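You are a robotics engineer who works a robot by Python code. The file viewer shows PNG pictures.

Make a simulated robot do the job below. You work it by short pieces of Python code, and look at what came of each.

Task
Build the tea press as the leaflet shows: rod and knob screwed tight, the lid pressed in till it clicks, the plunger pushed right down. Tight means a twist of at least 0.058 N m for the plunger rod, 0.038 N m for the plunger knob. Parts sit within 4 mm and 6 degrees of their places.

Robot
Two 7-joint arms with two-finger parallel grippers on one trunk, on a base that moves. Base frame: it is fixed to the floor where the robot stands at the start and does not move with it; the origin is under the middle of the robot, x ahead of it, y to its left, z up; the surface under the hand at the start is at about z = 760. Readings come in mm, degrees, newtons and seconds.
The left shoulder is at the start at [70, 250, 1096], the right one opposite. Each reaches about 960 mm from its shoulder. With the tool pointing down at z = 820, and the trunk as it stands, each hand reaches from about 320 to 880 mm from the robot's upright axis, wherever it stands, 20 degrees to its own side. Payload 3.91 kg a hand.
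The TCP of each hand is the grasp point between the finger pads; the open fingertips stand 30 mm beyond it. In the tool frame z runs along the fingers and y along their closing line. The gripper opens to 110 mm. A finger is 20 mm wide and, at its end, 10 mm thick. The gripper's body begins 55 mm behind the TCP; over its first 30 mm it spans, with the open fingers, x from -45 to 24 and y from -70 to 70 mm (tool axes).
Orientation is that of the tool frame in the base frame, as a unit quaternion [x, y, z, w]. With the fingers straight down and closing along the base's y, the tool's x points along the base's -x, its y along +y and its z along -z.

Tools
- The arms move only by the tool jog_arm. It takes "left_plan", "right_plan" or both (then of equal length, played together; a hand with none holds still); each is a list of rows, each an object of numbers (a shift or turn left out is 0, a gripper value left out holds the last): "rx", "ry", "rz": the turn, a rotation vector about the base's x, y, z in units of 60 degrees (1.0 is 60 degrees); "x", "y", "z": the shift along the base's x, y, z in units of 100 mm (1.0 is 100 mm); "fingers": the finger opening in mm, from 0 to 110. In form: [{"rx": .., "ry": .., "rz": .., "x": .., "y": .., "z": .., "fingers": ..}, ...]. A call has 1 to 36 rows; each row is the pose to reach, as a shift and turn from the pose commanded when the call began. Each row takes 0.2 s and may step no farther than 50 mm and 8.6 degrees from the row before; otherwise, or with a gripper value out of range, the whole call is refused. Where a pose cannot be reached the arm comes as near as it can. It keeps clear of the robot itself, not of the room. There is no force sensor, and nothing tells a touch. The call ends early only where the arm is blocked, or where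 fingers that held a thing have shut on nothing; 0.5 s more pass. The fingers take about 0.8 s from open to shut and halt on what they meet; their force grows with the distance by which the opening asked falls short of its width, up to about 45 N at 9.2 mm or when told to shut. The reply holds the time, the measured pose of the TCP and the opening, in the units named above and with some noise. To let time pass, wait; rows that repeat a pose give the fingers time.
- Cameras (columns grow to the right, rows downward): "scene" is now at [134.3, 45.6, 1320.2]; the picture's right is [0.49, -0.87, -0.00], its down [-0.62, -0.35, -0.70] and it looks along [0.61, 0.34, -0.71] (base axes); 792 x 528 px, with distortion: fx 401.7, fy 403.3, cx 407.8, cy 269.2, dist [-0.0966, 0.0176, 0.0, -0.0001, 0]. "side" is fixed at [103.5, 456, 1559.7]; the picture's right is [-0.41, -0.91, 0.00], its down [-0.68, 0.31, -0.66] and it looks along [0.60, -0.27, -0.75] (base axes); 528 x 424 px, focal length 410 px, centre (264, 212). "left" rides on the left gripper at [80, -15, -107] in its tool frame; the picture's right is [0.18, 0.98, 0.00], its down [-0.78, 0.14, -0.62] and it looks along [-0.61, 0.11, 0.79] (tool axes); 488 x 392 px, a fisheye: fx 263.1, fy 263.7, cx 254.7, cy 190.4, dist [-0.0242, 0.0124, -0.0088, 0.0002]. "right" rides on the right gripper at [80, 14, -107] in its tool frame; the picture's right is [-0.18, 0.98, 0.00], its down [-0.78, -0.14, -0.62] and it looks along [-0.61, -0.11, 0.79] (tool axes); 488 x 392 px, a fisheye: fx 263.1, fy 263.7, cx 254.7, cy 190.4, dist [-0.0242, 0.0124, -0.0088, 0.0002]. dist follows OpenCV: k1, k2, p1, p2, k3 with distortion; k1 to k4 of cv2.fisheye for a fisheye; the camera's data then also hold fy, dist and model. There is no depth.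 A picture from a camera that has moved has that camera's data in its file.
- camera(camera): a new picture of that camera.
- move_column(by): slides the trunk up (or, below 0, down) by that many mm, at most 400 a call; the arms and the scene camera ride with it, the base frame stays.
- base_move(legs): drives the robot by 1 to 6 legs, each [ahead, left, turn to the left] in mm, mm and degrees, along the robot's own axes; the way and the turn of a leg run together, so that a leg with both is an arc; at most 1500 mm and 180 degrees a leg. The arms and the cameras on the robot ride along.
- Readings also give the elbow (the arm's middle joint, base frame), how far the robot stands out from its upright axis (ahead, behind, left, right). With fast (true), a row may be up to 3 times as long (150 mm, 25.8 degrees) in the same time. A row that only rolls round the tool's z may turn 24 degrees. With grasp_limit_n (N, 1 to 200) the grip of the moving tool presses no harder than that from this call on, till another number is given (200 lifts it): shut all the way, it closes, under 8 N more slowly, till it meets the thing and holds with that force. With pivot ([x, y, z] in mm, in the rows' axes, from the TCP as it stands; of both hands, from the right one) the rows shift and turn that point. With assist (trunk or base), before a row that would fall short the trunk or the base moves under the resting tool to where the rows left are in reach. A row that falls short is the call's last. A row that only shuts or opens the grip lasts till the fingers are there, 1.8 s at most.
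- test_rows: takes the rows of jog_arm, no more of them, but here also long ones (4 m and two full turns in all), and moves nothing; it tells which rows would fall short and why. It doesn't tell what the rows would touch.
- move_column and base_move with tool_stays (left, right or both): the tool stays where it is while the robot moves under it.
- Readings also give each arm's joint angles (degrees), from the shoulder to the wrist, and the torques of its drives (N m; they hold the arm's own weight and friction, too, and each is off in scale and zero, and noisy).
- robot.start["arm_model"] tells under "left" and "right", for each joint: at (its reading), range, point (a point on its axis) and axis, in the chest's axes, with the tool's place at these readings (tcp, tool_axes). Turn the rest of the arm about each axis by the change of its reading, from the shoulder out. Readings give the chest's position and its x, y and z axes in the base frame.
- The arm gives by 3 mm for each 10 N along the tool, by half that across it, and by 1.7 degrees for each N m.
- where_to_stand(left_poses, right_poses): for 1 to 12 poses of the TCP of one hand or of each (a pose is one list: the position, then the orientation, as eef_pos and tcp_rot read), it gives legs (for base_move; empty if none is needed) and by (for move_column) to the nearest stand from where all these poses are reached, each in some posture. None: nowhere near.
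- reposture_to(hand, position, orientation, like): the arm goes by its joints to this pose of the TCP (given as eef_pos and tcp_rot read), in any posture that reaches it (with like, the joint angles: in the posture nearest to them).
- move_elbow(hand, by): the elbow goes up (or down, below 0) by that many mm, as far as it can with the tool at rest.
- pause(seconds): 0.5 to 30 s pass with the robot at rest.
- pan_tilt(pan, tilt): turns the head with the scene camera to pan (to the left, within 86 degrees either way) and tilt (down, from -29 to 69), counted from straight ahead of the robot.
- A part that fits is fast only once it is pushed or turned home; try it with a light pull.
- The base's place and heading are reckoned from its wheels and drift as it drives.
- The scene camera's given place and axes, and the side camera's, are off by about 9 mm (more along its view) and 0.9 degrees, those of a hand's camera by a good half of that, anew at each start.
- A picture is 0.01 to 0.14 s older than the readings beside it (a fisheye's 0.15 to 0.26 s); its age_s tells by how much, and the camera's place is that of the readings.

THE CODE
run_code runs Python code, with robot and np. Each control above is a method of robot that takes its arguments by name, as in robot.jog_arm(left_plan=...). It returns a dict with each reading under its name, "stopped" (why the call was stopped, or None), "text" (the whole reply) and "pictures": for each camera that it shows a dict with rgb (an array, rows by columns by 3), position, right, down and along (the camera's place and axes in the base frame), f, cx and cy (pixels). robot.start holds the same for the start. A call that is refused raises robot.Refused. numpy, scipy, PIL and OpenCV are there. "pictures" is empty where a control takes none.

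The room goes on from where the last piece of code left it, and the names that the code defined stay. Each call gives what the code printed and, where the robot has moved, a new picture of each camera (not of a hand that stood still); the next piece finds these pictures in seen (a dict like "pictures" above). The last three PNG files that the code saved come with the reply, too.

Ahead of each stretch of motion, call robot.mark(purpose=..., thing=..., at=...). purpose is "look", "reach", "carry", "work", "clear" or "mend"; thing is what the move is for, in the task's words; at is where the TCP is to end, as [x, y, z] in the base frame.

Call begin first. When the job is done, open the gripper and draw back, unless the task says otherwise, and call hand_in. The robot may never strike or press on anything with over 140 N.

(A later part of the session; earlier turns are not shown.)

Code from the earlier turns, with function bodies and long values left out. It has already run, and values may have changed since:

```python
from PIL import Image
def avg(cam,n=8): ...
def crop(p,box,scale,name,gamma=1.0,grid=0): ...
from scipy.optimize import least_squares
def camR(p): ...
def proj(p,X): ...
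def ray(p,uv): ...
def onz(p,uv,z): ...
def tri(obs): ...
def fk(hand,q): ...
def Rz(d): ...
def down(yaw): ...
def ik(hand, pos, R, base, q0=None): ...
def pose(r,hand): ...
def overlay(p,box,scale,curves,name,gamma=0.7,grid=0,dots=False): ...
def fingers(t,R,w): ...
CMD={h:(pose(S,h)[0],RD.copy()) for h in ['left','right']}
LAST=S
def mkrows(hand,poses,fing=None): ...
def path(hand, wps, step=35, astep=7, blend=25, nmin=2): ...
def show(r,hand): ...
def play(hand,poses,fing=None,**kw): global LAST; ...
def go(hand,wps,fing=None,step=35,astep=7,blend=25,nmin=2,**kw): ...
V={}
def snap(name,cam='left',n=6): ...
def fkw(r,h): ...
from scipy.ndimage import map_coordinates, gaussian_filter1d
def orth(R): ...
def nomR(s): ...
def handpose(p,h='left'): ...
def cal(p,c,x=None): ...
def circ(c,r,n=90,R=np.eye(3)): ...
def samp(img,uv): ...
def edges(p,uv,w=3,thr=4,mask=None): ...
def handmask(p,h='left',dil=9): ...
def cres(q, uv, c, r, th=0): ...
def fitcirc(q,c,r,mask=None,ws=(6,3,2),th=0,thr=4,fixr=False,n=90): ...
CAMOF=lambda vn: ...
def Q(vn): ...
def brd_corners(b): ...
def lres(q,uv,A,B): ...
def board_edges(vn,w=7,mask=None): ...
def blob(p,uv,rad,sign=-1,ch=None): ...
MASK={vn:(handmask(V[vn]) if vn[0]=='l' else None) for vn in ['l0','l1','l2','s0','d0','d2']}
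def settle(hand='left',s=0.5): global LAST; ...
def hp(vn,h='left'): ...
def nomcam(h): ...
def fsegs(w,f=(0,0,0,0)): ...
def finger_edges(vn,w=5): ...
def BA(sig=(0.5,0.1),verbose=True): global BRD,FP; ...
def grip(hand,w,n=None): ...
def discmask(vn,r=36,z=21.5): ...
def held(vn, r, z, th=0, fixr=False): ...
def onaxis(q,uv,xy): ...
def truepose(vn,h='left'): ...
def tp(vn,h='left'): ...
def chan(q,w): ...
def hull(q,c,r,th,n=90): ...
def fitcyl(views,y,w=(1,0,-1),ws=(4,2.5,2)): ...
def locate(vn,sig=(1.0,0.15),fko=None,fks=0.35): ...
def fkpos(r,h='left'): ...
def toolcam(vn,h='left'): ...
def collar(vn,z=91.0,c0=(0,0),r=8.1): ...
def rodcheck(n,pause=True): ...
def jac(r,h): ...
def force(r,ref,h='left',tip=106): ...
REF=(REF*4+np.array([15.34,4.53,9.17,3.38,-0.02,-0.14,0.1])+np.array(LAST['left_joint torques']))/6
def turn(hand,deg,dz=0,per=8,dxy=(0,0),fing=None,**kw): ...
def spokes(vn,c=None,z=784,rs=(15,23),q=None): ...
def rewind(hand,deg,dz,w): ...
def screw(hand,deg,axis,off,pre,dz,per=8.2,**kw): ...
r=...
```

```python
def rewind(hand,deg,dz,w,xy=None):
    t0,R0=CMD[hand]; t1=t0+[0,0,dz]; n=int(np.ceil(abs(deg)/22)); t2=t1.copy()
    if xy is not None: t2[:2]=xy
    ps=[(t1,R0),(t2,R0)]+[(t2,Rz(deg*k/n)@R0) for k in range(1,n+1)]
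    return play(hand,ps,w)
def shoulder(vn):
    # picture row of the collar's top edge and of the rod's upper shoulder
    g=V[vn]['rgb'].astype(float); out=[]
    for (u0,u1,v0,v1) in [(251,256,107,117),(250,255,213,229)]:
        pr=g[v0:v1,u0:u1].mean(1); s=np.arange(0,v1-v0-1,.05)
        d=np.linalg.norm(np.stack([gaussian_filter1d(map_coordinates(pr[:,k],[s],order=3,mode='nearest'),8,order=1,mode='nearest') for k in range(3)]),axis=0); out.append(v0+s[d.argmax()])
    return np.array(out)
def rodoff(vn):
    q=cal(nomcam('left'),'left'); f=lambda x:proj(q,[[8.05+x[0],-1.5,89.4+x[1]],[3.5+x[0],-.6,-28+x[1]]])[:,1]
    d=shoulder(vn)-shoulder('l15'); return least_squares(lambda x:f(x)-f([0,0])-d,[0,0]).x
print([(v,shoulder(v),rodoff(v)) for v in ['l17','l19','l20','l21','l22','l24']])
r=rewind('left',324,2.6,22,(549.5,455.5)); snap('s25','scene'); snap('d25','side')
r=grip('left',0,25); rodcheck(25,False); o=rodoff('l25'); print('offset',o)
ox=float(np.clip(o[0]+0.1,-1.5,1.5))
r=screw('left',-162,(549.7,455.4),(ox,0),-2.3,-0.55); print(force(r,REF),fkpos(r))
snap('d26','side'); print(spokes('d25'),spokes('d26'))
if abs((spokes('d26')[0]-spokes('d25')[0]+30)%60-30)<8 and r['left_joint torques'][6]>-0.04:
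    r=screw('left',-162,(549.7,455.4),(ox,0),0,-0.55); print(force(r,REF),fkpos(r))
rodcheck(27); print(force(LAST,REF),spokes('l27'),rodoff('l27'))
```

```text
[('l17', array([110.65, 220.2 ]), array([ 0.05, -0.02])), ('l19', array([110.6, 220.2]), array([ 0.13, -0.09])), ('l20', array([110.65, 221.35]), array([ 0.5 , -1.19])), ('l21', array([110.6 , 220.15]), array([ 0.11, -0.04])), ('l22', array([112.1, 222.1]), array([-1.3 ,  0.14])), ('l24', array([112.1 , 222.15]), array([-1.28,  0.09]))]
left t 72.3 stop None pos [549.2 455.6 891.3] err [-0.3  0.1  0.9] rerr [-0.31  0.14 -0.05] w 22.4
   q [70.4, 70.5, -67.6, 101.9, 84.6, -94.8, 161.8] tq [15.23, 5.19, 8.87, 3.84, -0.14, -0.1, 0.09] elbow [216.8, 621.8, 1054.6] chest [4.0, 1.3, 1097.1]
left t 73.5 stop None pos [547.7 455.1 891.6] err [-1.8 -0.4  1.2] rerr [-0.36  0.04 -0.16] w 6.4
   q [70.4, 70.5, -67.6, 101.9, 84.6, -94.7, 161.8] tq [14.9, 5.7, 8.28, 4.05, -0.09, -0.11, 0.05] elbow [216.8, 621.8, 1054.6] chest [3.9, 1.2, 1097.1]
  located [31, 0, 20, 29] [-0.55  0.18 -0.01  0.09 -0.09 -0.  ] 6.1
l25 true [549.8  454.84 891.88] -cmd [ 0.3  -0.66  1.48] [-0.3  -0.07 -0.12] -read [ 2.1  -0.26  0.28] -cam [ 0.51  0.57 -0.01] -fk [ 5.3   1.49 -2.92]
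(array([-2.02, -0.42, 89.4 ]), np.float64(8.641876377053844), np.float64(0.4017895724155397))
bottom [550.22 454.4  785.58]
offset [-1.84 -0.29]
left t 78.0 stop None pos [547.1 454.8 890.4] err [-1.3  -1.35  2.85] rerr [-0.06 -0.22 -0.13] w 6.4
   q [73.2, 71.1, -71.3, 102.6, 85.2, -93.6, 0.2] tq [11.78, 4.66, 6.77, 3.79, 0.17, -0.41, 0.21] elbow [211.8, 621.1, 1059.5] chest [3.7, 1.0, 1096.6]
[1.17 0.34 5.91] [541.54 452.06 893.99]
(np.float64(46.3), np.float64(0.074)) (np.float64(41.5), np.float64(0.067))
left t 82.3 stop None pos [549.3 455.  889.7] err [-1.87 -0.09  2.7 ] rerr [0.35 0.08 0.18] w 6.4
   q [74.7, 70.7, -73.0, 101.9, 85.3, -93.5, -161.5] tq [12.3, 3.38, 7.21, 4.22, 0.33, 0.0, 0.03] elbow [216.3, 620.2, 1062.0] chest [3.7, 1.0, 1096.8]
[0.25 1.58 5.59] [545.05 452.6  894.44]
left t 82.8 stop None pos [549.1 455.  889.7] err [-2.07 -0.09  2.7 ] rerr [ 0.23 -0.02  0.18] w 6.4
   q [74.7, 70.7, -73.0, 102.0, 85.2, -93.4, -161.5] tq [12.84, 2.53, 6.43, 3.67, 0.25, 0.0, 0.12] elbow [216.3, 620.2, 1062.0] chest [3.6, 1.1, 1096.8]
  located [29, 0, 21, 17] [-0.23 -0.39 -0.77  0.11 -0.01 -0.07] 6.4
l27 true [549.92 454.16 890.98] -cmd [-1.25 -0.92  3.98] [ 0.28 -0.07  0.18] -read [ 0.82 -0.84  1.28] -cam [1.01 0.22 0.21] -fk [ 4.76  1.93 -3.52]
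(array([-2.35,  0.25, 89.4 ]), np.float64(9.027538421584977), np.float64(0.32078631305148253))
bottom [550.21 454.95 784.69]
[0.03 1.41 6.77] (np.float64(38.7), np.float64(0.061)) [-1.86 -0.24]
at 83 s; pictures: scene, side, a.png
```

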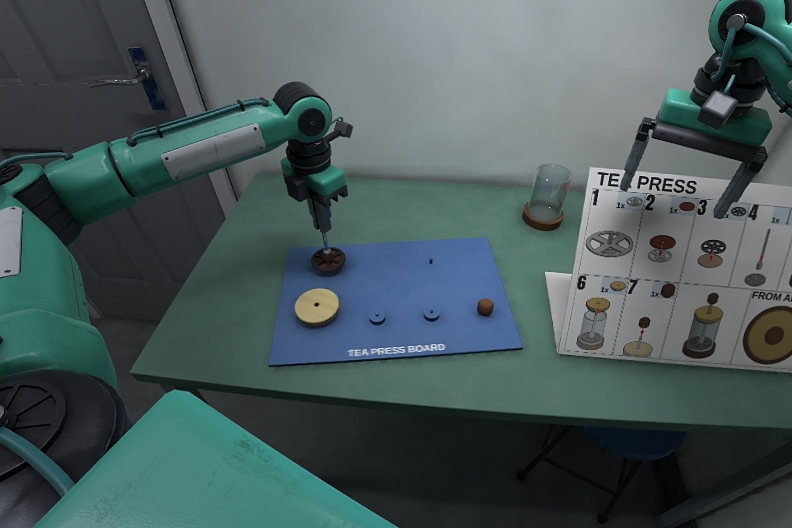

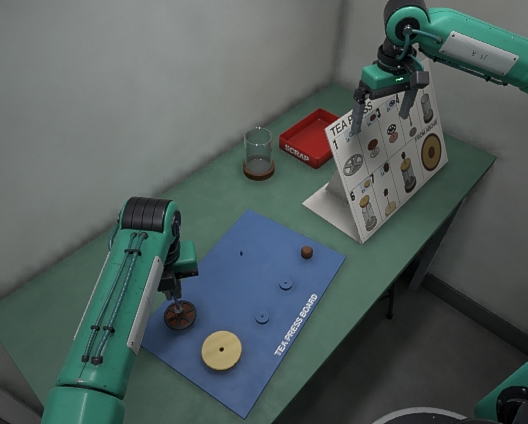

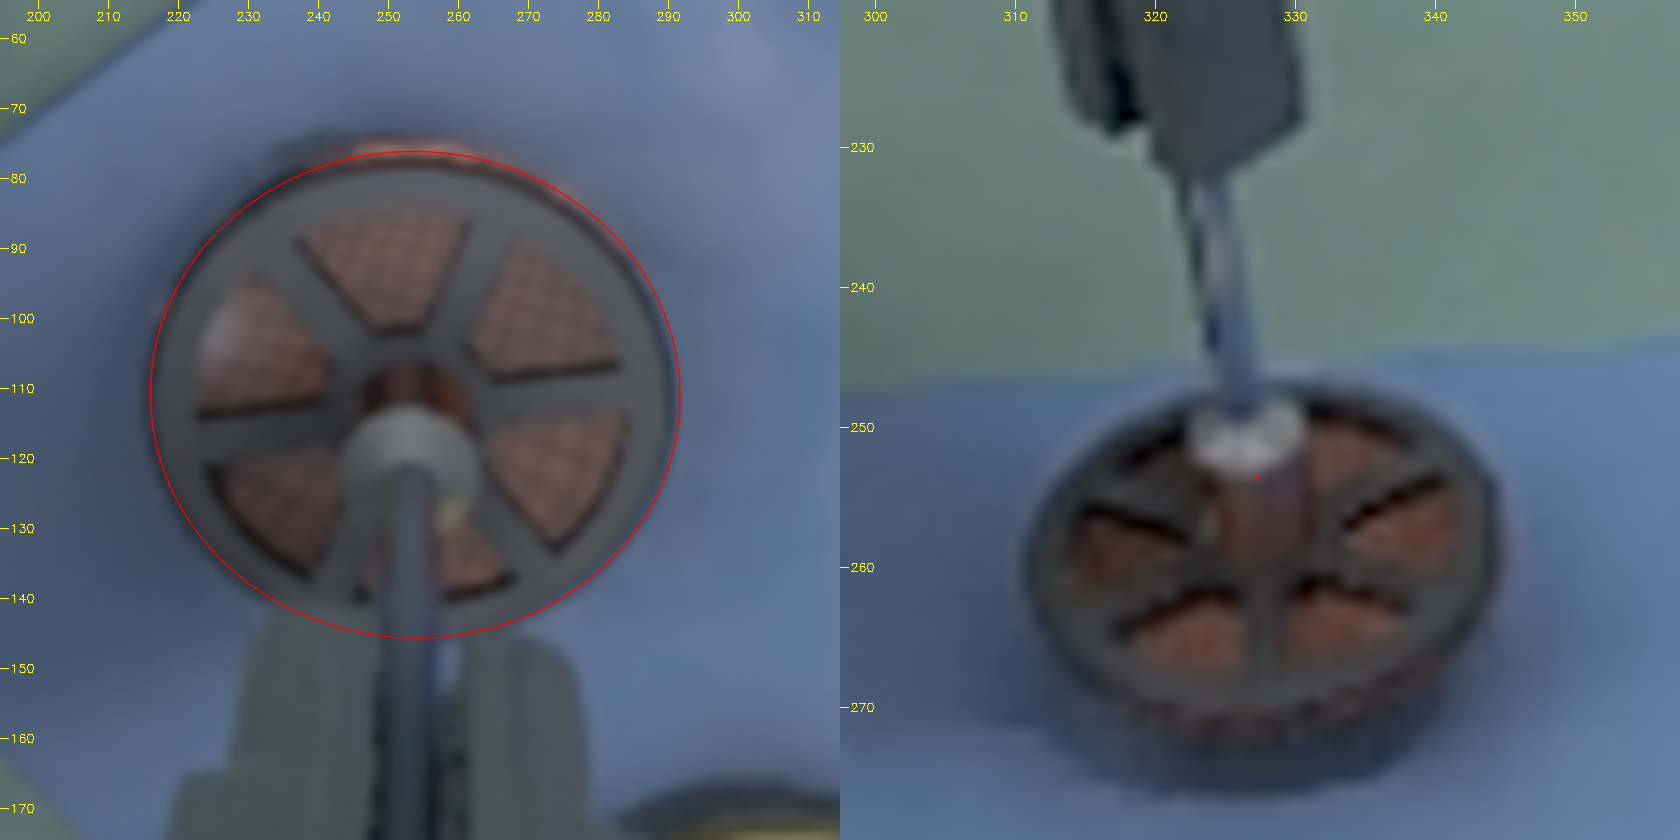

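```python
r=rewind('left',324,2.6,22,(548.7,456.1)); snap('s28','scene'); snap('d28','side')
r=grip('left',0,25); rodcheck(28,False); o=rodoff('l28'); print('offset',o)
ox=float(np.clip(o[0]+0.1,-1.8,1.8))
a0=spokes('d28')[0]; print(a0)
for i in range(3):
    r=screw('left',-108,(549.9,455.3),(ox,0),-2.3 if i==0 else 0,-0.35); print(force(r,REF),fkpos(r))
    snap('d29_%d'%i,'side'); a1=spokes('d29_%d'%i)[0]; print(a1)
    if abs((a1-a0+30)%60-30)>8 or r['left_joint torques'][6]<-0.04: break
    a0=a1
rodcheck(30); print(force(LAST,REF),spokes('l30'),rodoff('l30'))
```

```text
left t 86.6 stop None pos [548.6 456.3 891.4] err [-0.1  0.2  1.8] rerr [-0.33  0.4   0.2 ] w 22.4
   q [72.2, 70.8, -69.8, 101.8, 85.2, -94.3, 162.1] tq [15.5, 4.39, 9.17, 3.69, 0.02, -0.05, -0.02] elbow [213.6, 620.7, 1056.6] chest [3.6, 1.7, 1097.7]
left t 88.1 stop None pos [548.6 455.9 891.6] err [-0.1 -0.2  2. ] rerr [-0.31  0.14  0.1 ] w 6.2
   q [72.2, 70.7, -69.7, 101.8, 85.2, -94.3, 161.8] tq [14.8, 4.45, 8.57, 3.36, -0.26, -0.26, 0.11] elbow [216.9, 619.1, 1059.0] chest [3.4, 1.7, 1097.7]
  located [31, 0, 20, 30] [-0.4  -0.06  0.94  0.1  -0.11 -0.11] 8.5
l28 true [549.33 455.28 891.65] -cmd [ 0.63 -0.82  2.05] [-0.21  0.09 -0.05] -read [ 0.73 -0.62  0.05] -cam [ 0.15  0.75 -0.91] -fk [ 5.43  0.97 -4.77]
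(array([-0.44, -0.68, 89.4 ]), np.float64(8.272658499905118), np.float64(0.22326731733410282))
bottom [549.45 455.02 785.35]
offset [-0.71 -0.01]
36.1
left t 91.3 stop None pos [548.  453.8 890.1] err [-1.35 -1.25  3.15] rerr [ 0.02 -0.11  0.01] w 6.2
   q [73.7, 70.8, -71.8, 102.1, 85.2, -93.6, 54.3] tq [12.91, 3.43, 6.98, 3.3, 0.22, -0.54, 0.05] elbow [215.4, 622.6, 1058.4] chest [3.1, 1.5, 1097.6]
[1.54 0.4  4.71] [543.6 452.8 895.2]
33.6
left t 94.5 stop None pos [547.7 454.3 889.8] err [-2.14 -1.6   3.2 ] rerr [-0.33  0.14  0.16] w 6.2
   q [73.1, 70.8, -71.2, 101.8, 85.3, -93.8, -53.8] tq [13.12, 4.79, 7.17, 2.47, -0.51, -0.57, 0.03] elbow [215.4, 622.6, 1058.4] chest [4.8, 2.1, 1096.9]
[ 0.43 -1.83  4.75] [545.13 454.96 893.63]
31.1
left t 97.8 stop None pos [548.6 453.4 890.4] err [-1.89 -1.77  4.15] rerr [0.37 0.19 0.29] w 6.2
   q [74.9, 70.7, -73.3, 101.9, 85.3, -93.6, -161.4] tq [12.94, 3.65, 7.23, 3.2, -0.19, 0.5, 0.06] elbow [217.5, 620.2, 1062.2] chest [4.8, 2.4, 1096.4]
[-2.1   0.77  6.63] [545.73 454.27 893.8 ]
30.8
left t 98.3 stop None pos [548.6 453.5 890.4] err [-1.89 -1.67  4.15] rerr [0.37 0.19 0.29] w 6.2
   q [74.8, 70.7, -73.3, 101.9, 85.3, -93.5, -161.5] tq [12.37, 3.73, 6.87, 3.4, -0.2, 0.33, 0.07] elbow [217.9, 619.7, 1064.4] chest [4.7, 2.4, 1096.5]
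  located [29, 0, 21, 17] [-0.66 -0.06 -0.36  0.07 -0.05  0.03] 2.9
l30 true [549.53 454.09 890.37] -cmd [-0.97 -1.09  4.12] [0.37 0.14 0.24] -read [ 0.93  0.59 -0.03] -cam [0.42 0.75 0.16] -fk [ 3.97 -0.02 -2.7 ]
(array([-0.81,  0.25, 89.4 ]), np.float64(8.849962847090351), np.float64(0.21129870919438498))
bottom [549.43 455.05 784.07]
[-1.61  0.51  7.29] (np.float64(32.8), np.float64(0.054)) [-0.78  0.06]
at 98 s; pictures: scene, side, a.png
```

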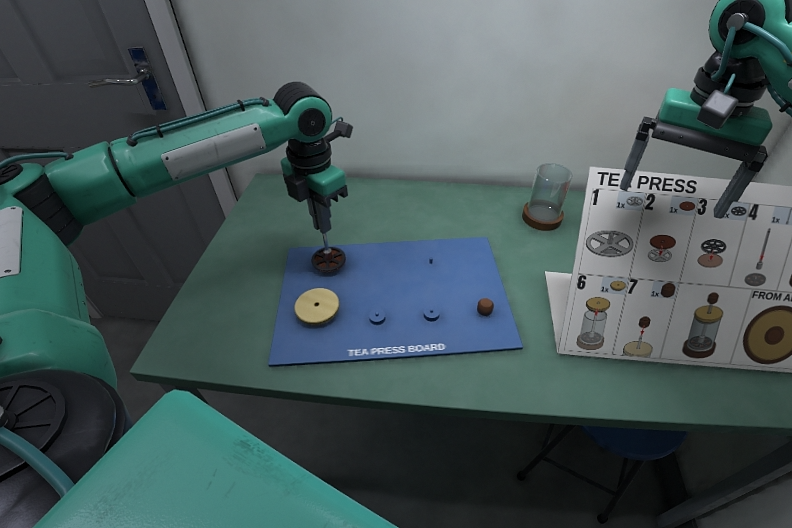

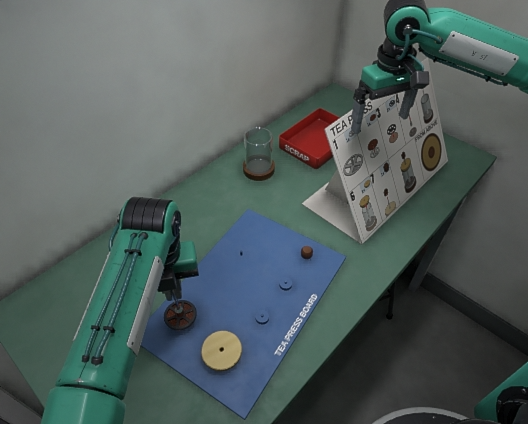

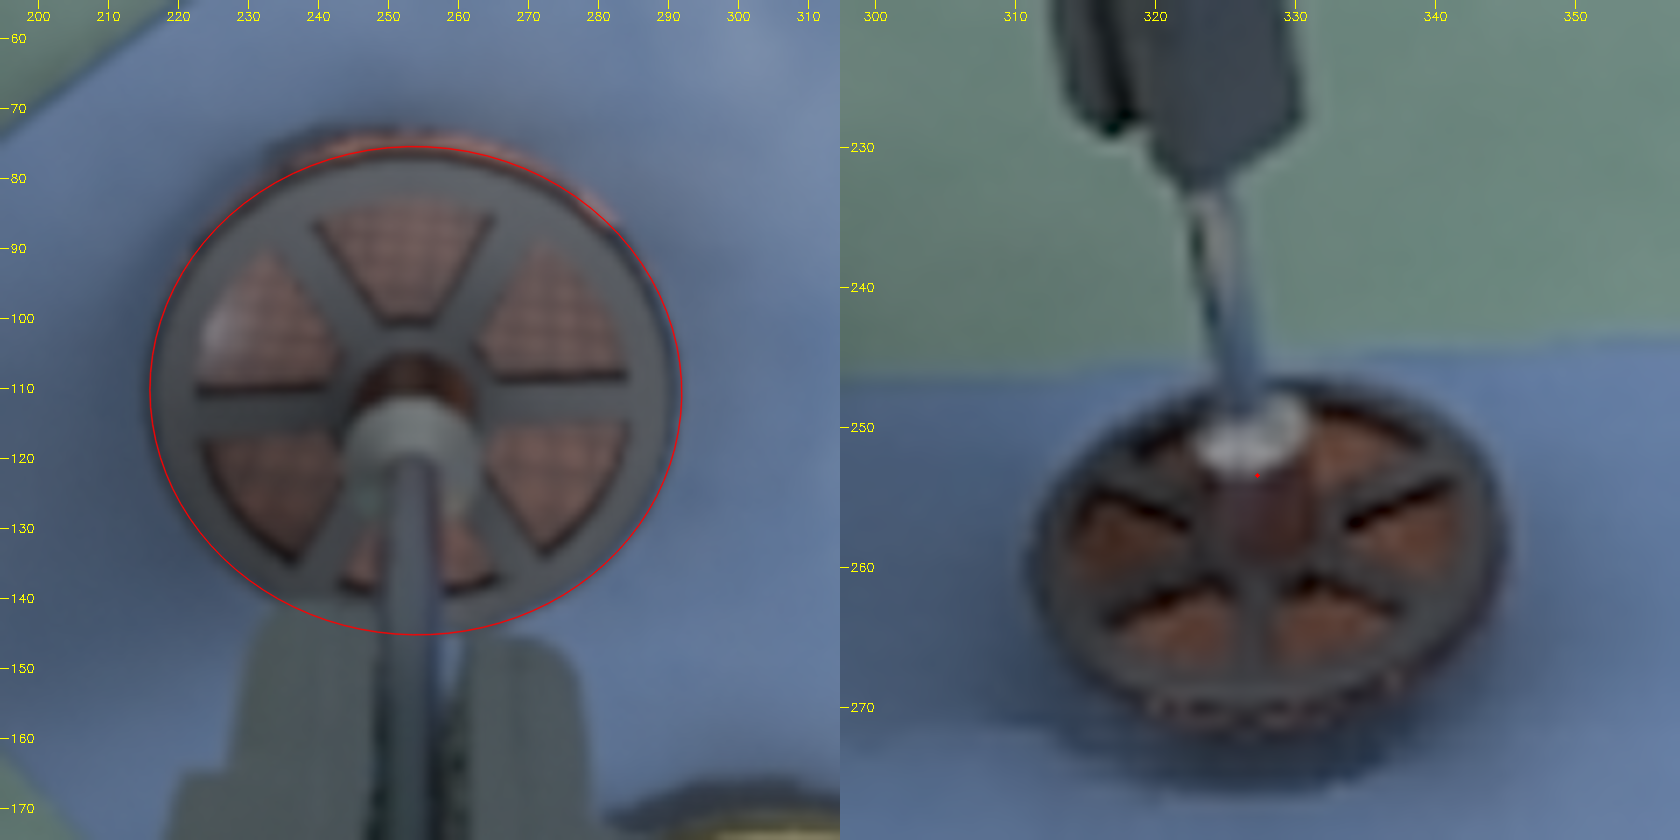

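```python
r=rewind('left',324,2.8,22,(548.7,456.1)); snap('s31','scene'); snap('d31','side')
r=grip('left',0,25); rodcheck(31,False); o=rodoff('l31'); print('offset',o)
ox=float(np.clip(o[0]+0.1,-1.8,1.8))
a0=spokes('d31')[0]; print(a0)
for i in range(2):
    r=screw('left',-57,(549.9,455.5),(ox,0),-2.3 if i==0 else 0,-0.1); print(force(r,REF),fkpos(r))
    snap('d32_%d'%i,'side'); a1=spokes('d32_%d'%i)[0]; print(a1)
    if abs((a1-a0+30)%60-30)>8 or r['left_joint torques'][6]<-0.04: break
    a0=a1
rodcheck(33); print(force(LAST,REF),spokes('l33'),rodoff('l33'))
```

```text
left t 102.1 stop None pos [547.2 455.7 890.2] err [-1.5  -0.4   1.15] rerr [-0.16  0.2   0.1 ] w 22.2
   q [72.2, 70.8, -69.8, 102.1, 85.1, -94.4, 162.2] tq [15.14, 4.98, 9.03, 3.42, 0.05, -0.23, 0.05] elbow [212.2, 620.8, 1054.7] chest [3.8, 1.9, 1095.1]
left t 103.2 stop None pos [546.8 455.9 889.8] err [-1.9  -0.2   0.75] rerr [-0.06  0.15  0.2 ] w 6.0
   q [72.1, 70.9, -69.8, 102.2, 85.0, -94.2, 162.3] tq [15.31, 5.16, 9.58, 4.19, -0.11, -0.13, 0.14] elbow [210.7, 622.4, 1056.5] chest [3.8, 2.0, 1095.1]
  located [30, 0, 20, 30] [-0.6   0.59 -0.18  0.03  0.01  0.01] 4.6
l31 true [547.98 455.35 890.  ] -cmd [-0.72 -0.75  0.95] [-0.1  -0.02  0.19] -read [ 1.18 -0.55  0.2 ] -cam [0.12 0.64 0.46] -fk [ 5.46  0.82 -2.58]
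(array([ 0.09, -0.32, 89.4 ]), np.float64(8.075846378344774), np.float64(0.23728019747358703))
bottom [548.31 455.3  783.7 ]
offset [-0.04 -1.39]
30.4
left t 105.0 stop None pos [549.  454.7 890.3] err [-0.92 -0.86  3.65] rerr [0.09 0.07 0.14] w 6.0
   q [72.1, 70.5, -70.0, 101.9, 84.6, -94.2, 105.2] tq [13.37, 4.58, 7.75, 3.25, 0.27, -0.2, 0.09] elbow [217.1, 620.6, 1054.9] chest [4.1, 1.3, 1098.1]
[0.7  0.85 3.49] [545.08 453.15 893.87]
28.4
left t 106.7 stop None pos [549.  454.4 890.2] err [-0.96 -1.12  3.65] rerr [-0.21 -0.15 -0.17] w 6.0
   q [72.7, 70.8, -70.8, 101.9, 85.0, -93.5, 47.8] tq [13.04, 4.06, 7.6, 3.43, -0.15, -0.3, 0.06] elbow [214.4, 622.4, 1058.3] chest [3.7, 1.1, 1097.9]
[ 0.26 -0.26  4.26] [544.78 453.71 893.96]
26.5
left t 107.2 stop None pos [549.1 454.5 890.2] err [-0.86 -1.02  3.65] rerr [-0.21 -0.15 -0.17] w 6.0
   q [72.7, 70.7, -70.8, 101.9, 85.0, -93.5, 47.8] tq [12.91, 4.35, 6.91, 2.81, -0.13, -0.26, 0.07] elbow [214.4, 622.4, 1058.3] chest [3.7, 1.1, 1097.9]
  located [0, 25, 41, 28] [-0.14  0.48 -0.46  0.01  0.06  0.06] 2.7
l33 true [548.77 454.29 890.26] -cmd [-1.19 -1.22  3.71] [-0.16 -0.17 -0.21] -read [-0.33 -0.21  0.06] -cam [0.05 0.05 0.65] -fk [ 3.65  1.48 -3.6 ]
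(array([-0.55,  0.16, 89.4 ]), np.float64(8.536448858649141), np.float64(0.1339169615183356))
bottom [549.07 453.69 783.96]
[ 0.14 -0.28  5.59] (np.float64(26.4), np.float64(0.092)) [-0.07 -1.42]
at 107 s; pictures: scene, left, side, a.png
```

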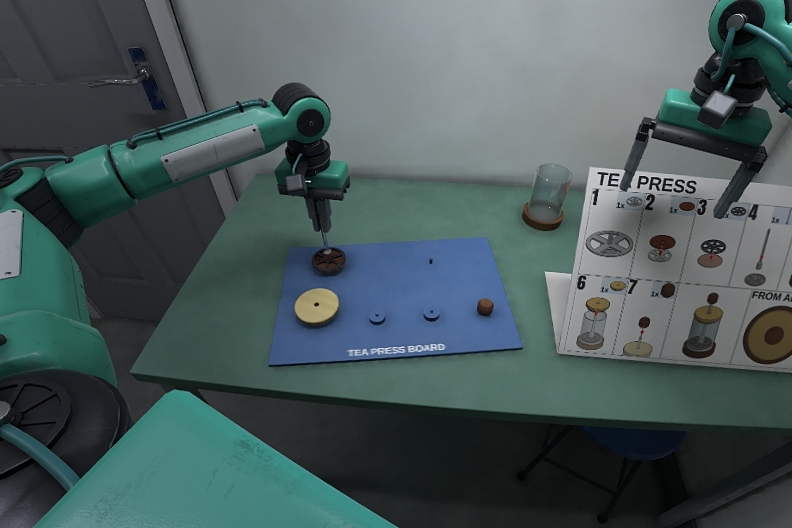

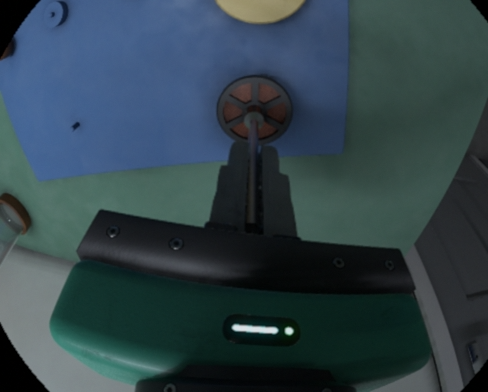

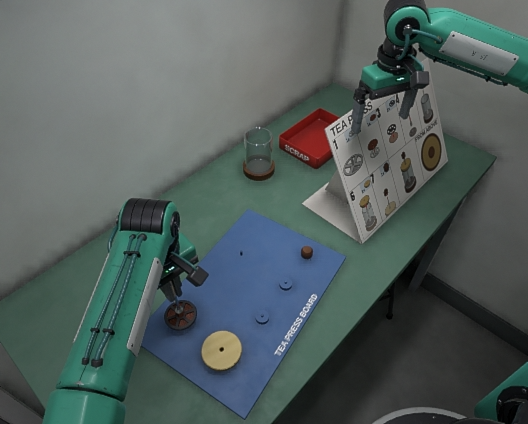

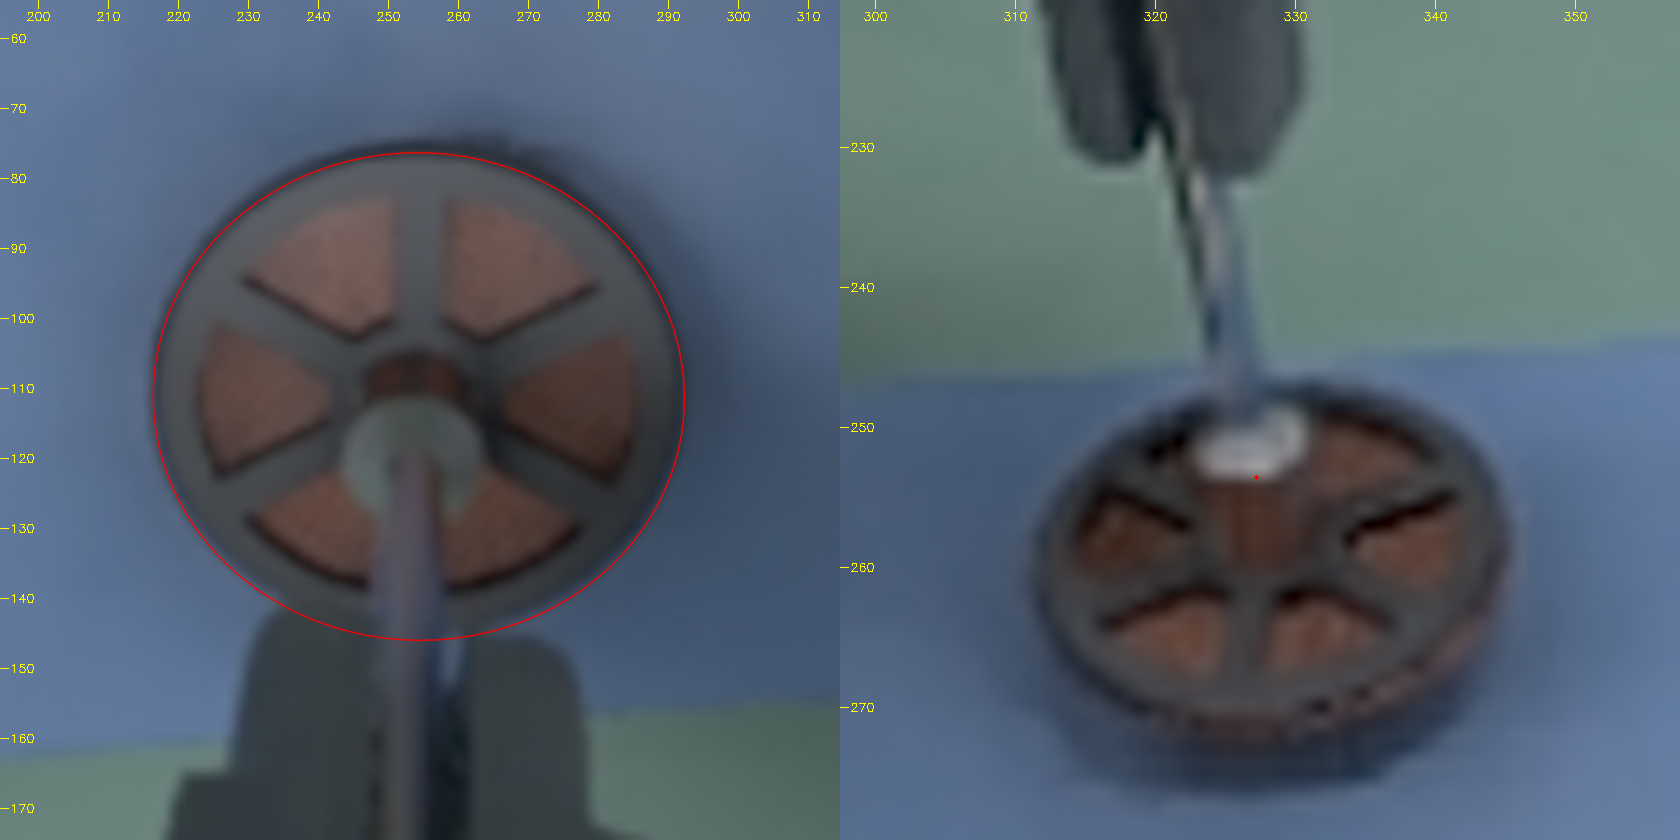

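```python
a0=spokes('d32_1')[0]
for i in range(3):
    r=screw('left',-70,(549.9,455.5),(0,0),0,-0.2); print(force(r,REF),fkpos(r))
    snap('d34_%d'%i,'side'); snap('l34_%d'%i); a1=spokes('d34_%d'%i)[0]; print(a1,shoulder('l34_%d'%i))
    if abs((a1-a0+30)%60-30)>6 or r['left_joint torques'][6]<-0.04: break
    a0=a1
rodcheck(35); print(force(LAST,REF),spokes('l35'),rodoff('l35'))
Image.fromarray(np.hstack([crop(V[v],(238,100,268,238),6,None,0.6,10) for v in ['l19','l21','l24','l27','l30','l31','l33','l35']])).save('b.png')
```

```text
left t 109.6 stop None pos [547.4 454.3 889.4] err [-2.5  -1.2   3.05] rerr [ 0.05  0.1  -0.21] w 6.0
   q [73.4, 70.8, -71.6, 102.1, 85.1, -93.7, -21.9] tq [14.83, 3.28, 7.93, 3.04, -0.12, -0.05, 0.04] elbow [215.2, 620.8, 1060.8] chest [4.5, 2.4, 1095.8]
[-0.45  0.23  3.04] [544.36 454.19 892.27]
12.4 [111.25 224.05]
left t 110.1 stop None pos [549.5 454.6 889. ] err [-0.4  -0.9   2.65] rerr [ 0.1   0.21 -0.21] w 6.0
   q [73.5, 70.6, -71.6, 101.8, 85.2, -93.8, -21.9] tq [14.49, 4.25, 8.89, 3.79, -0.24, 0.18, 0.17] elbow [213.6, 620.3, 1058.1] chest [4.7, 2.5, 1095.8]
  located [43, 0, 17, 19] [ 0.97  0.15 -0.82  0.08 -0.05 -0.  ] 3.7
l35 true [549.22 455.15 889.9 ] -cmd [-0.68 -0.35  3.55] [-0.01  0.22 -0.1 ] -read [-0.28  0.55  0.9 ] -cam [0.17 1.   0.62] -fk [ 3.29  1.15 -2.67]
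(array([-0.38,  0.32, 89.4 ]), np.float64(8.35371339222835), np.float64(0.3382472598353931))
bottom [548.52 455.03 783.61]
[-1.22  0.22  1.97] (np.float64(14.3), np.float64(0.085)) [ 0.7  -3.05]
at 110 s; pictures: scene, left, side, a.png, b.png
```

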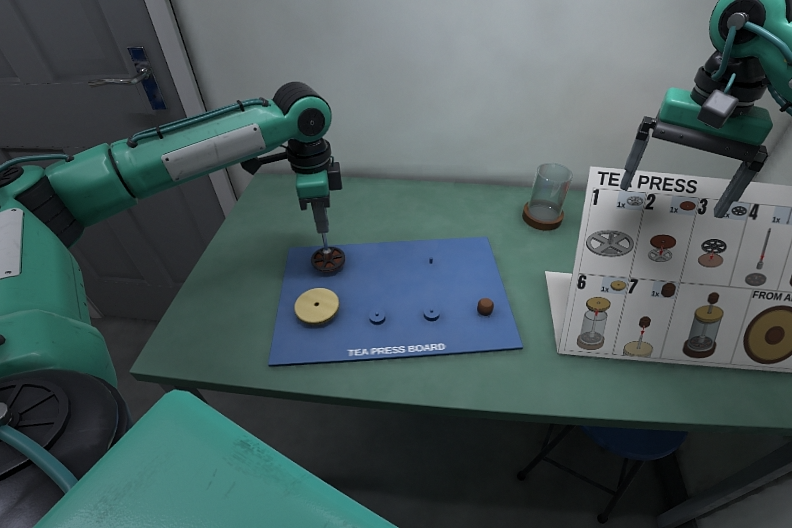

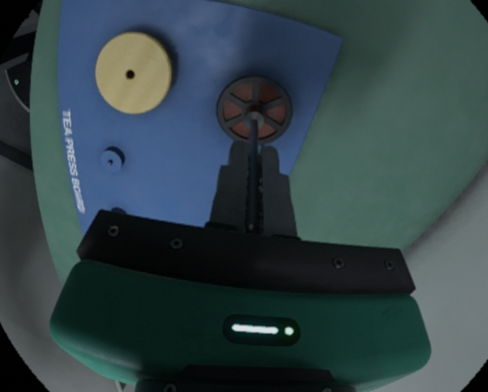

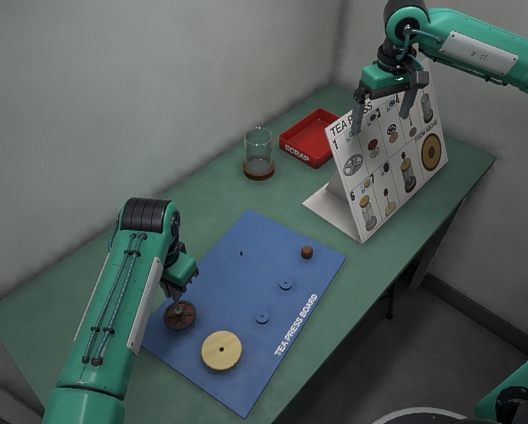

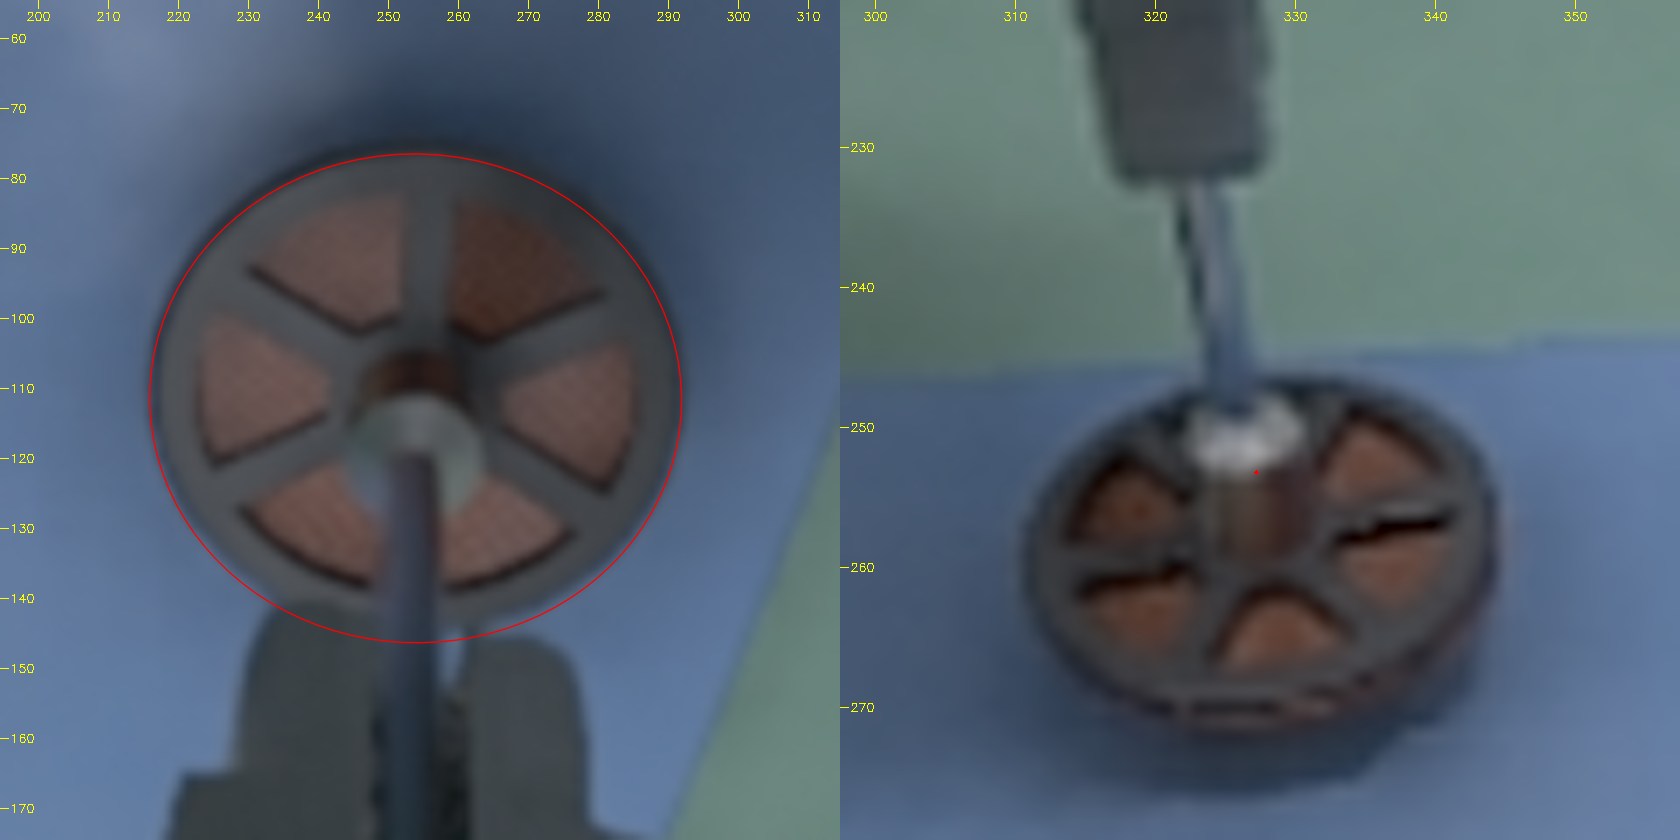

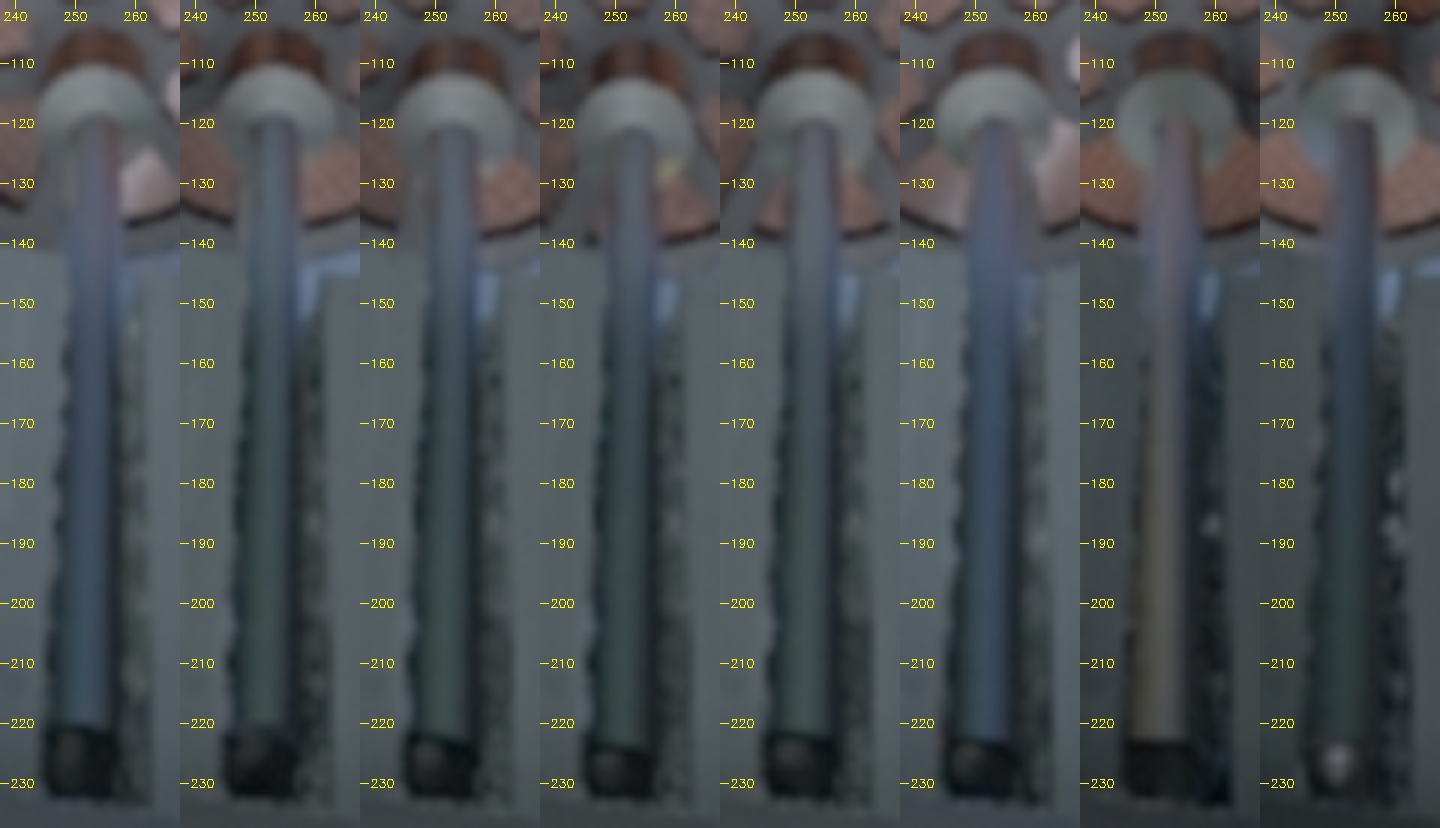

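```python
r=screw('left',-30,(549.9,455.5),(0,0),-1.0,0,per=6); print(force(r,REF),fkpos(r))
rodcheck(36); snap('d36','side'); print(force(LAST,REF),spokes('l36'),spokes('d36'),rodoff('l36'))
```

```text
left t 111.4 stop None pos [548.2 452.3 889.1] err [-1.7  -3.2   3.75] rerr [ 0.02 -0.32  0.11] w 6.0
   q [73.8, 71.0, -72.2, 102.2, 85.2, -93.0, -51.6] tq [11.35, 3.88, 5.84, 3.74, -0.04, -0.21, 0.07] elbow [214.0, 621.3, 1062.3] chest [3.4, 2.1, 1096.5]
[0.17 0.19 8.48] [543.83 453.87 892.71]
left t 111.9 stop None pos [548.2 452.3 889.1] err [-1.7  -3.2   3.75] rerr [ 0.02 -0.32  0.03] w 6.0
   q [73.8, 71.0, -72.2, 102.2, 85.2, -93.0, -51.7] tq [11.64, 3.66, 6.18, 3.52, -0.07, -0.23, 0.08] elbow [214.0, 621.3, 1062.3] chest [3.4, 2.0, 1096.5]
  located [18, 0, 34, 49] [-0.46 -0.08 -0.35  0.1   0.06 -0.03] 6.7
l36 true [548.61 454.57 889.98] -cmd [-1.29 -0.93  4.63] [-0.08 -0.33 -0.03] -read [0.41 2.27 0.88] -cam [-0.44  0.34  0.09] -fk [ 4.77  0.8  -2.73]
(array([ 0.05,  0.55, 89.4 ]), np.float64(8.284369900199213), np.float64(0.17068615801144207))
bottom [548.91 454.48 783.68]
[0.15 0.09 7.76] (np.float64(52.2), np.float64(0.051)) (np.float64(51.4), np.float64(0.076)) [-0.02 -1.31]
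at 112 s; pictures: scene, left, side, a.png
```

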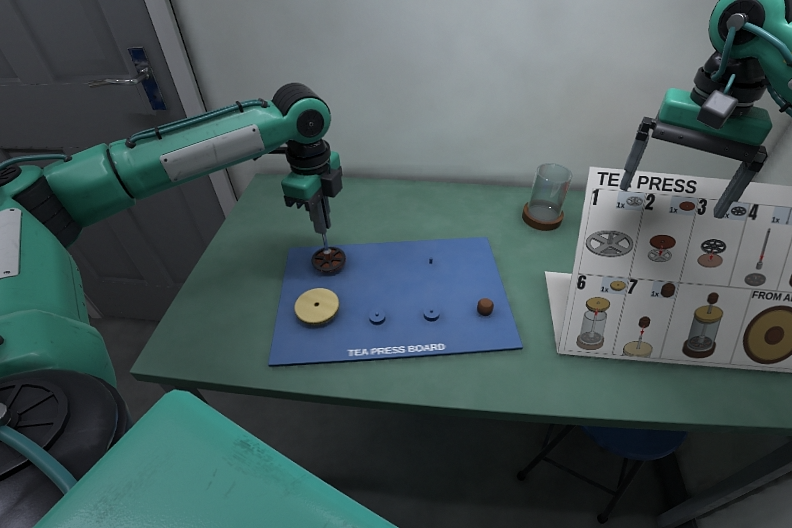

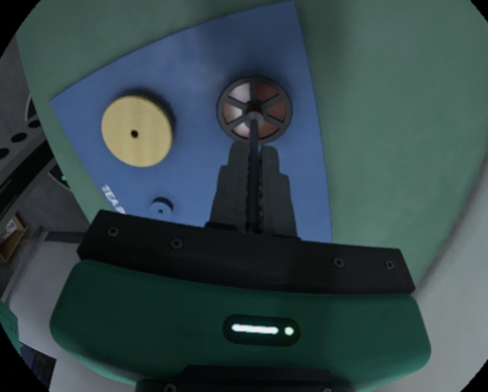

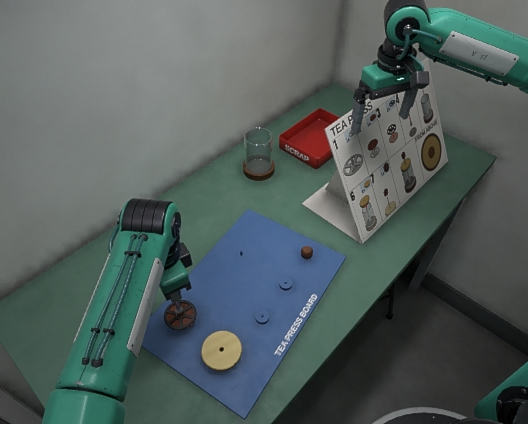

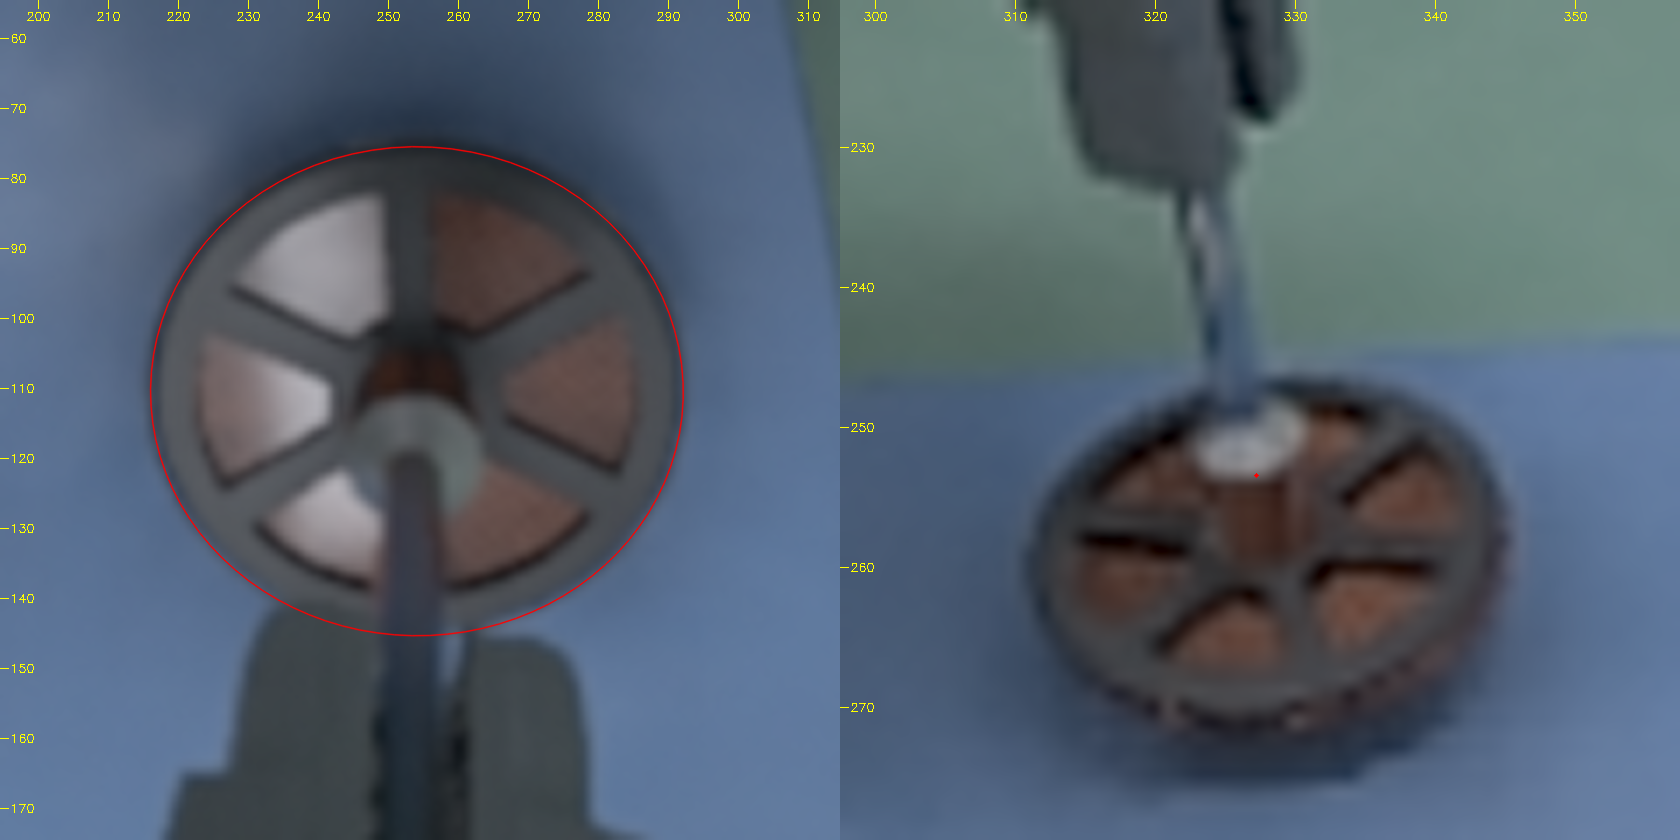

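```python
a=crop(V['d36'],(230,115,290,190),10,None,0.8,10); b=crop(V['s36'],(515,157,580,232),10,None,0.8,10); c=crop(V['l8'],(0,250,75,357),7.01,None,0.7,10)[:750]
Image.fromarray(np.hstack([a,b,c])).save('a.png')
a=crop(V['d36'],(290,50,470,250),4,None,0.8,20); b=crop(V['s36'],(535,160,695,360),4,None,0.8,20)
Image.fromarray(np.hstack([a,b])).save('b.png')
Image.fromarray(np.hstack([crop(V['l21'],(244,100,488,392),2.5,None,0.5,20),crop(V['l36'],(0,100,244,392),2.5,None,0.5,20)])).save('c.png')
for z in (1140,1180): print(onz(Q('s0'),[(178,390),(400,527)],z), onz(Q('d0'),[(200,408),(340,423)],z))
```

```text
[[ 156.81  197.13 1140.  ]
 [ 159.64   65.95 1140.  ]] [[ 243.91  466.24 1140.  ]
 [ 178.91  352.54 1140.  ]]
[[ 151.16  164.64 1180.  ]
 [ 153.39   61.54 1180.  ]] [[ 230.98  465.45 1180.  ]
 [ 172.3   362.8  1180.  ]]
at 112 s; pictures: a.png, b.png, c.png
```

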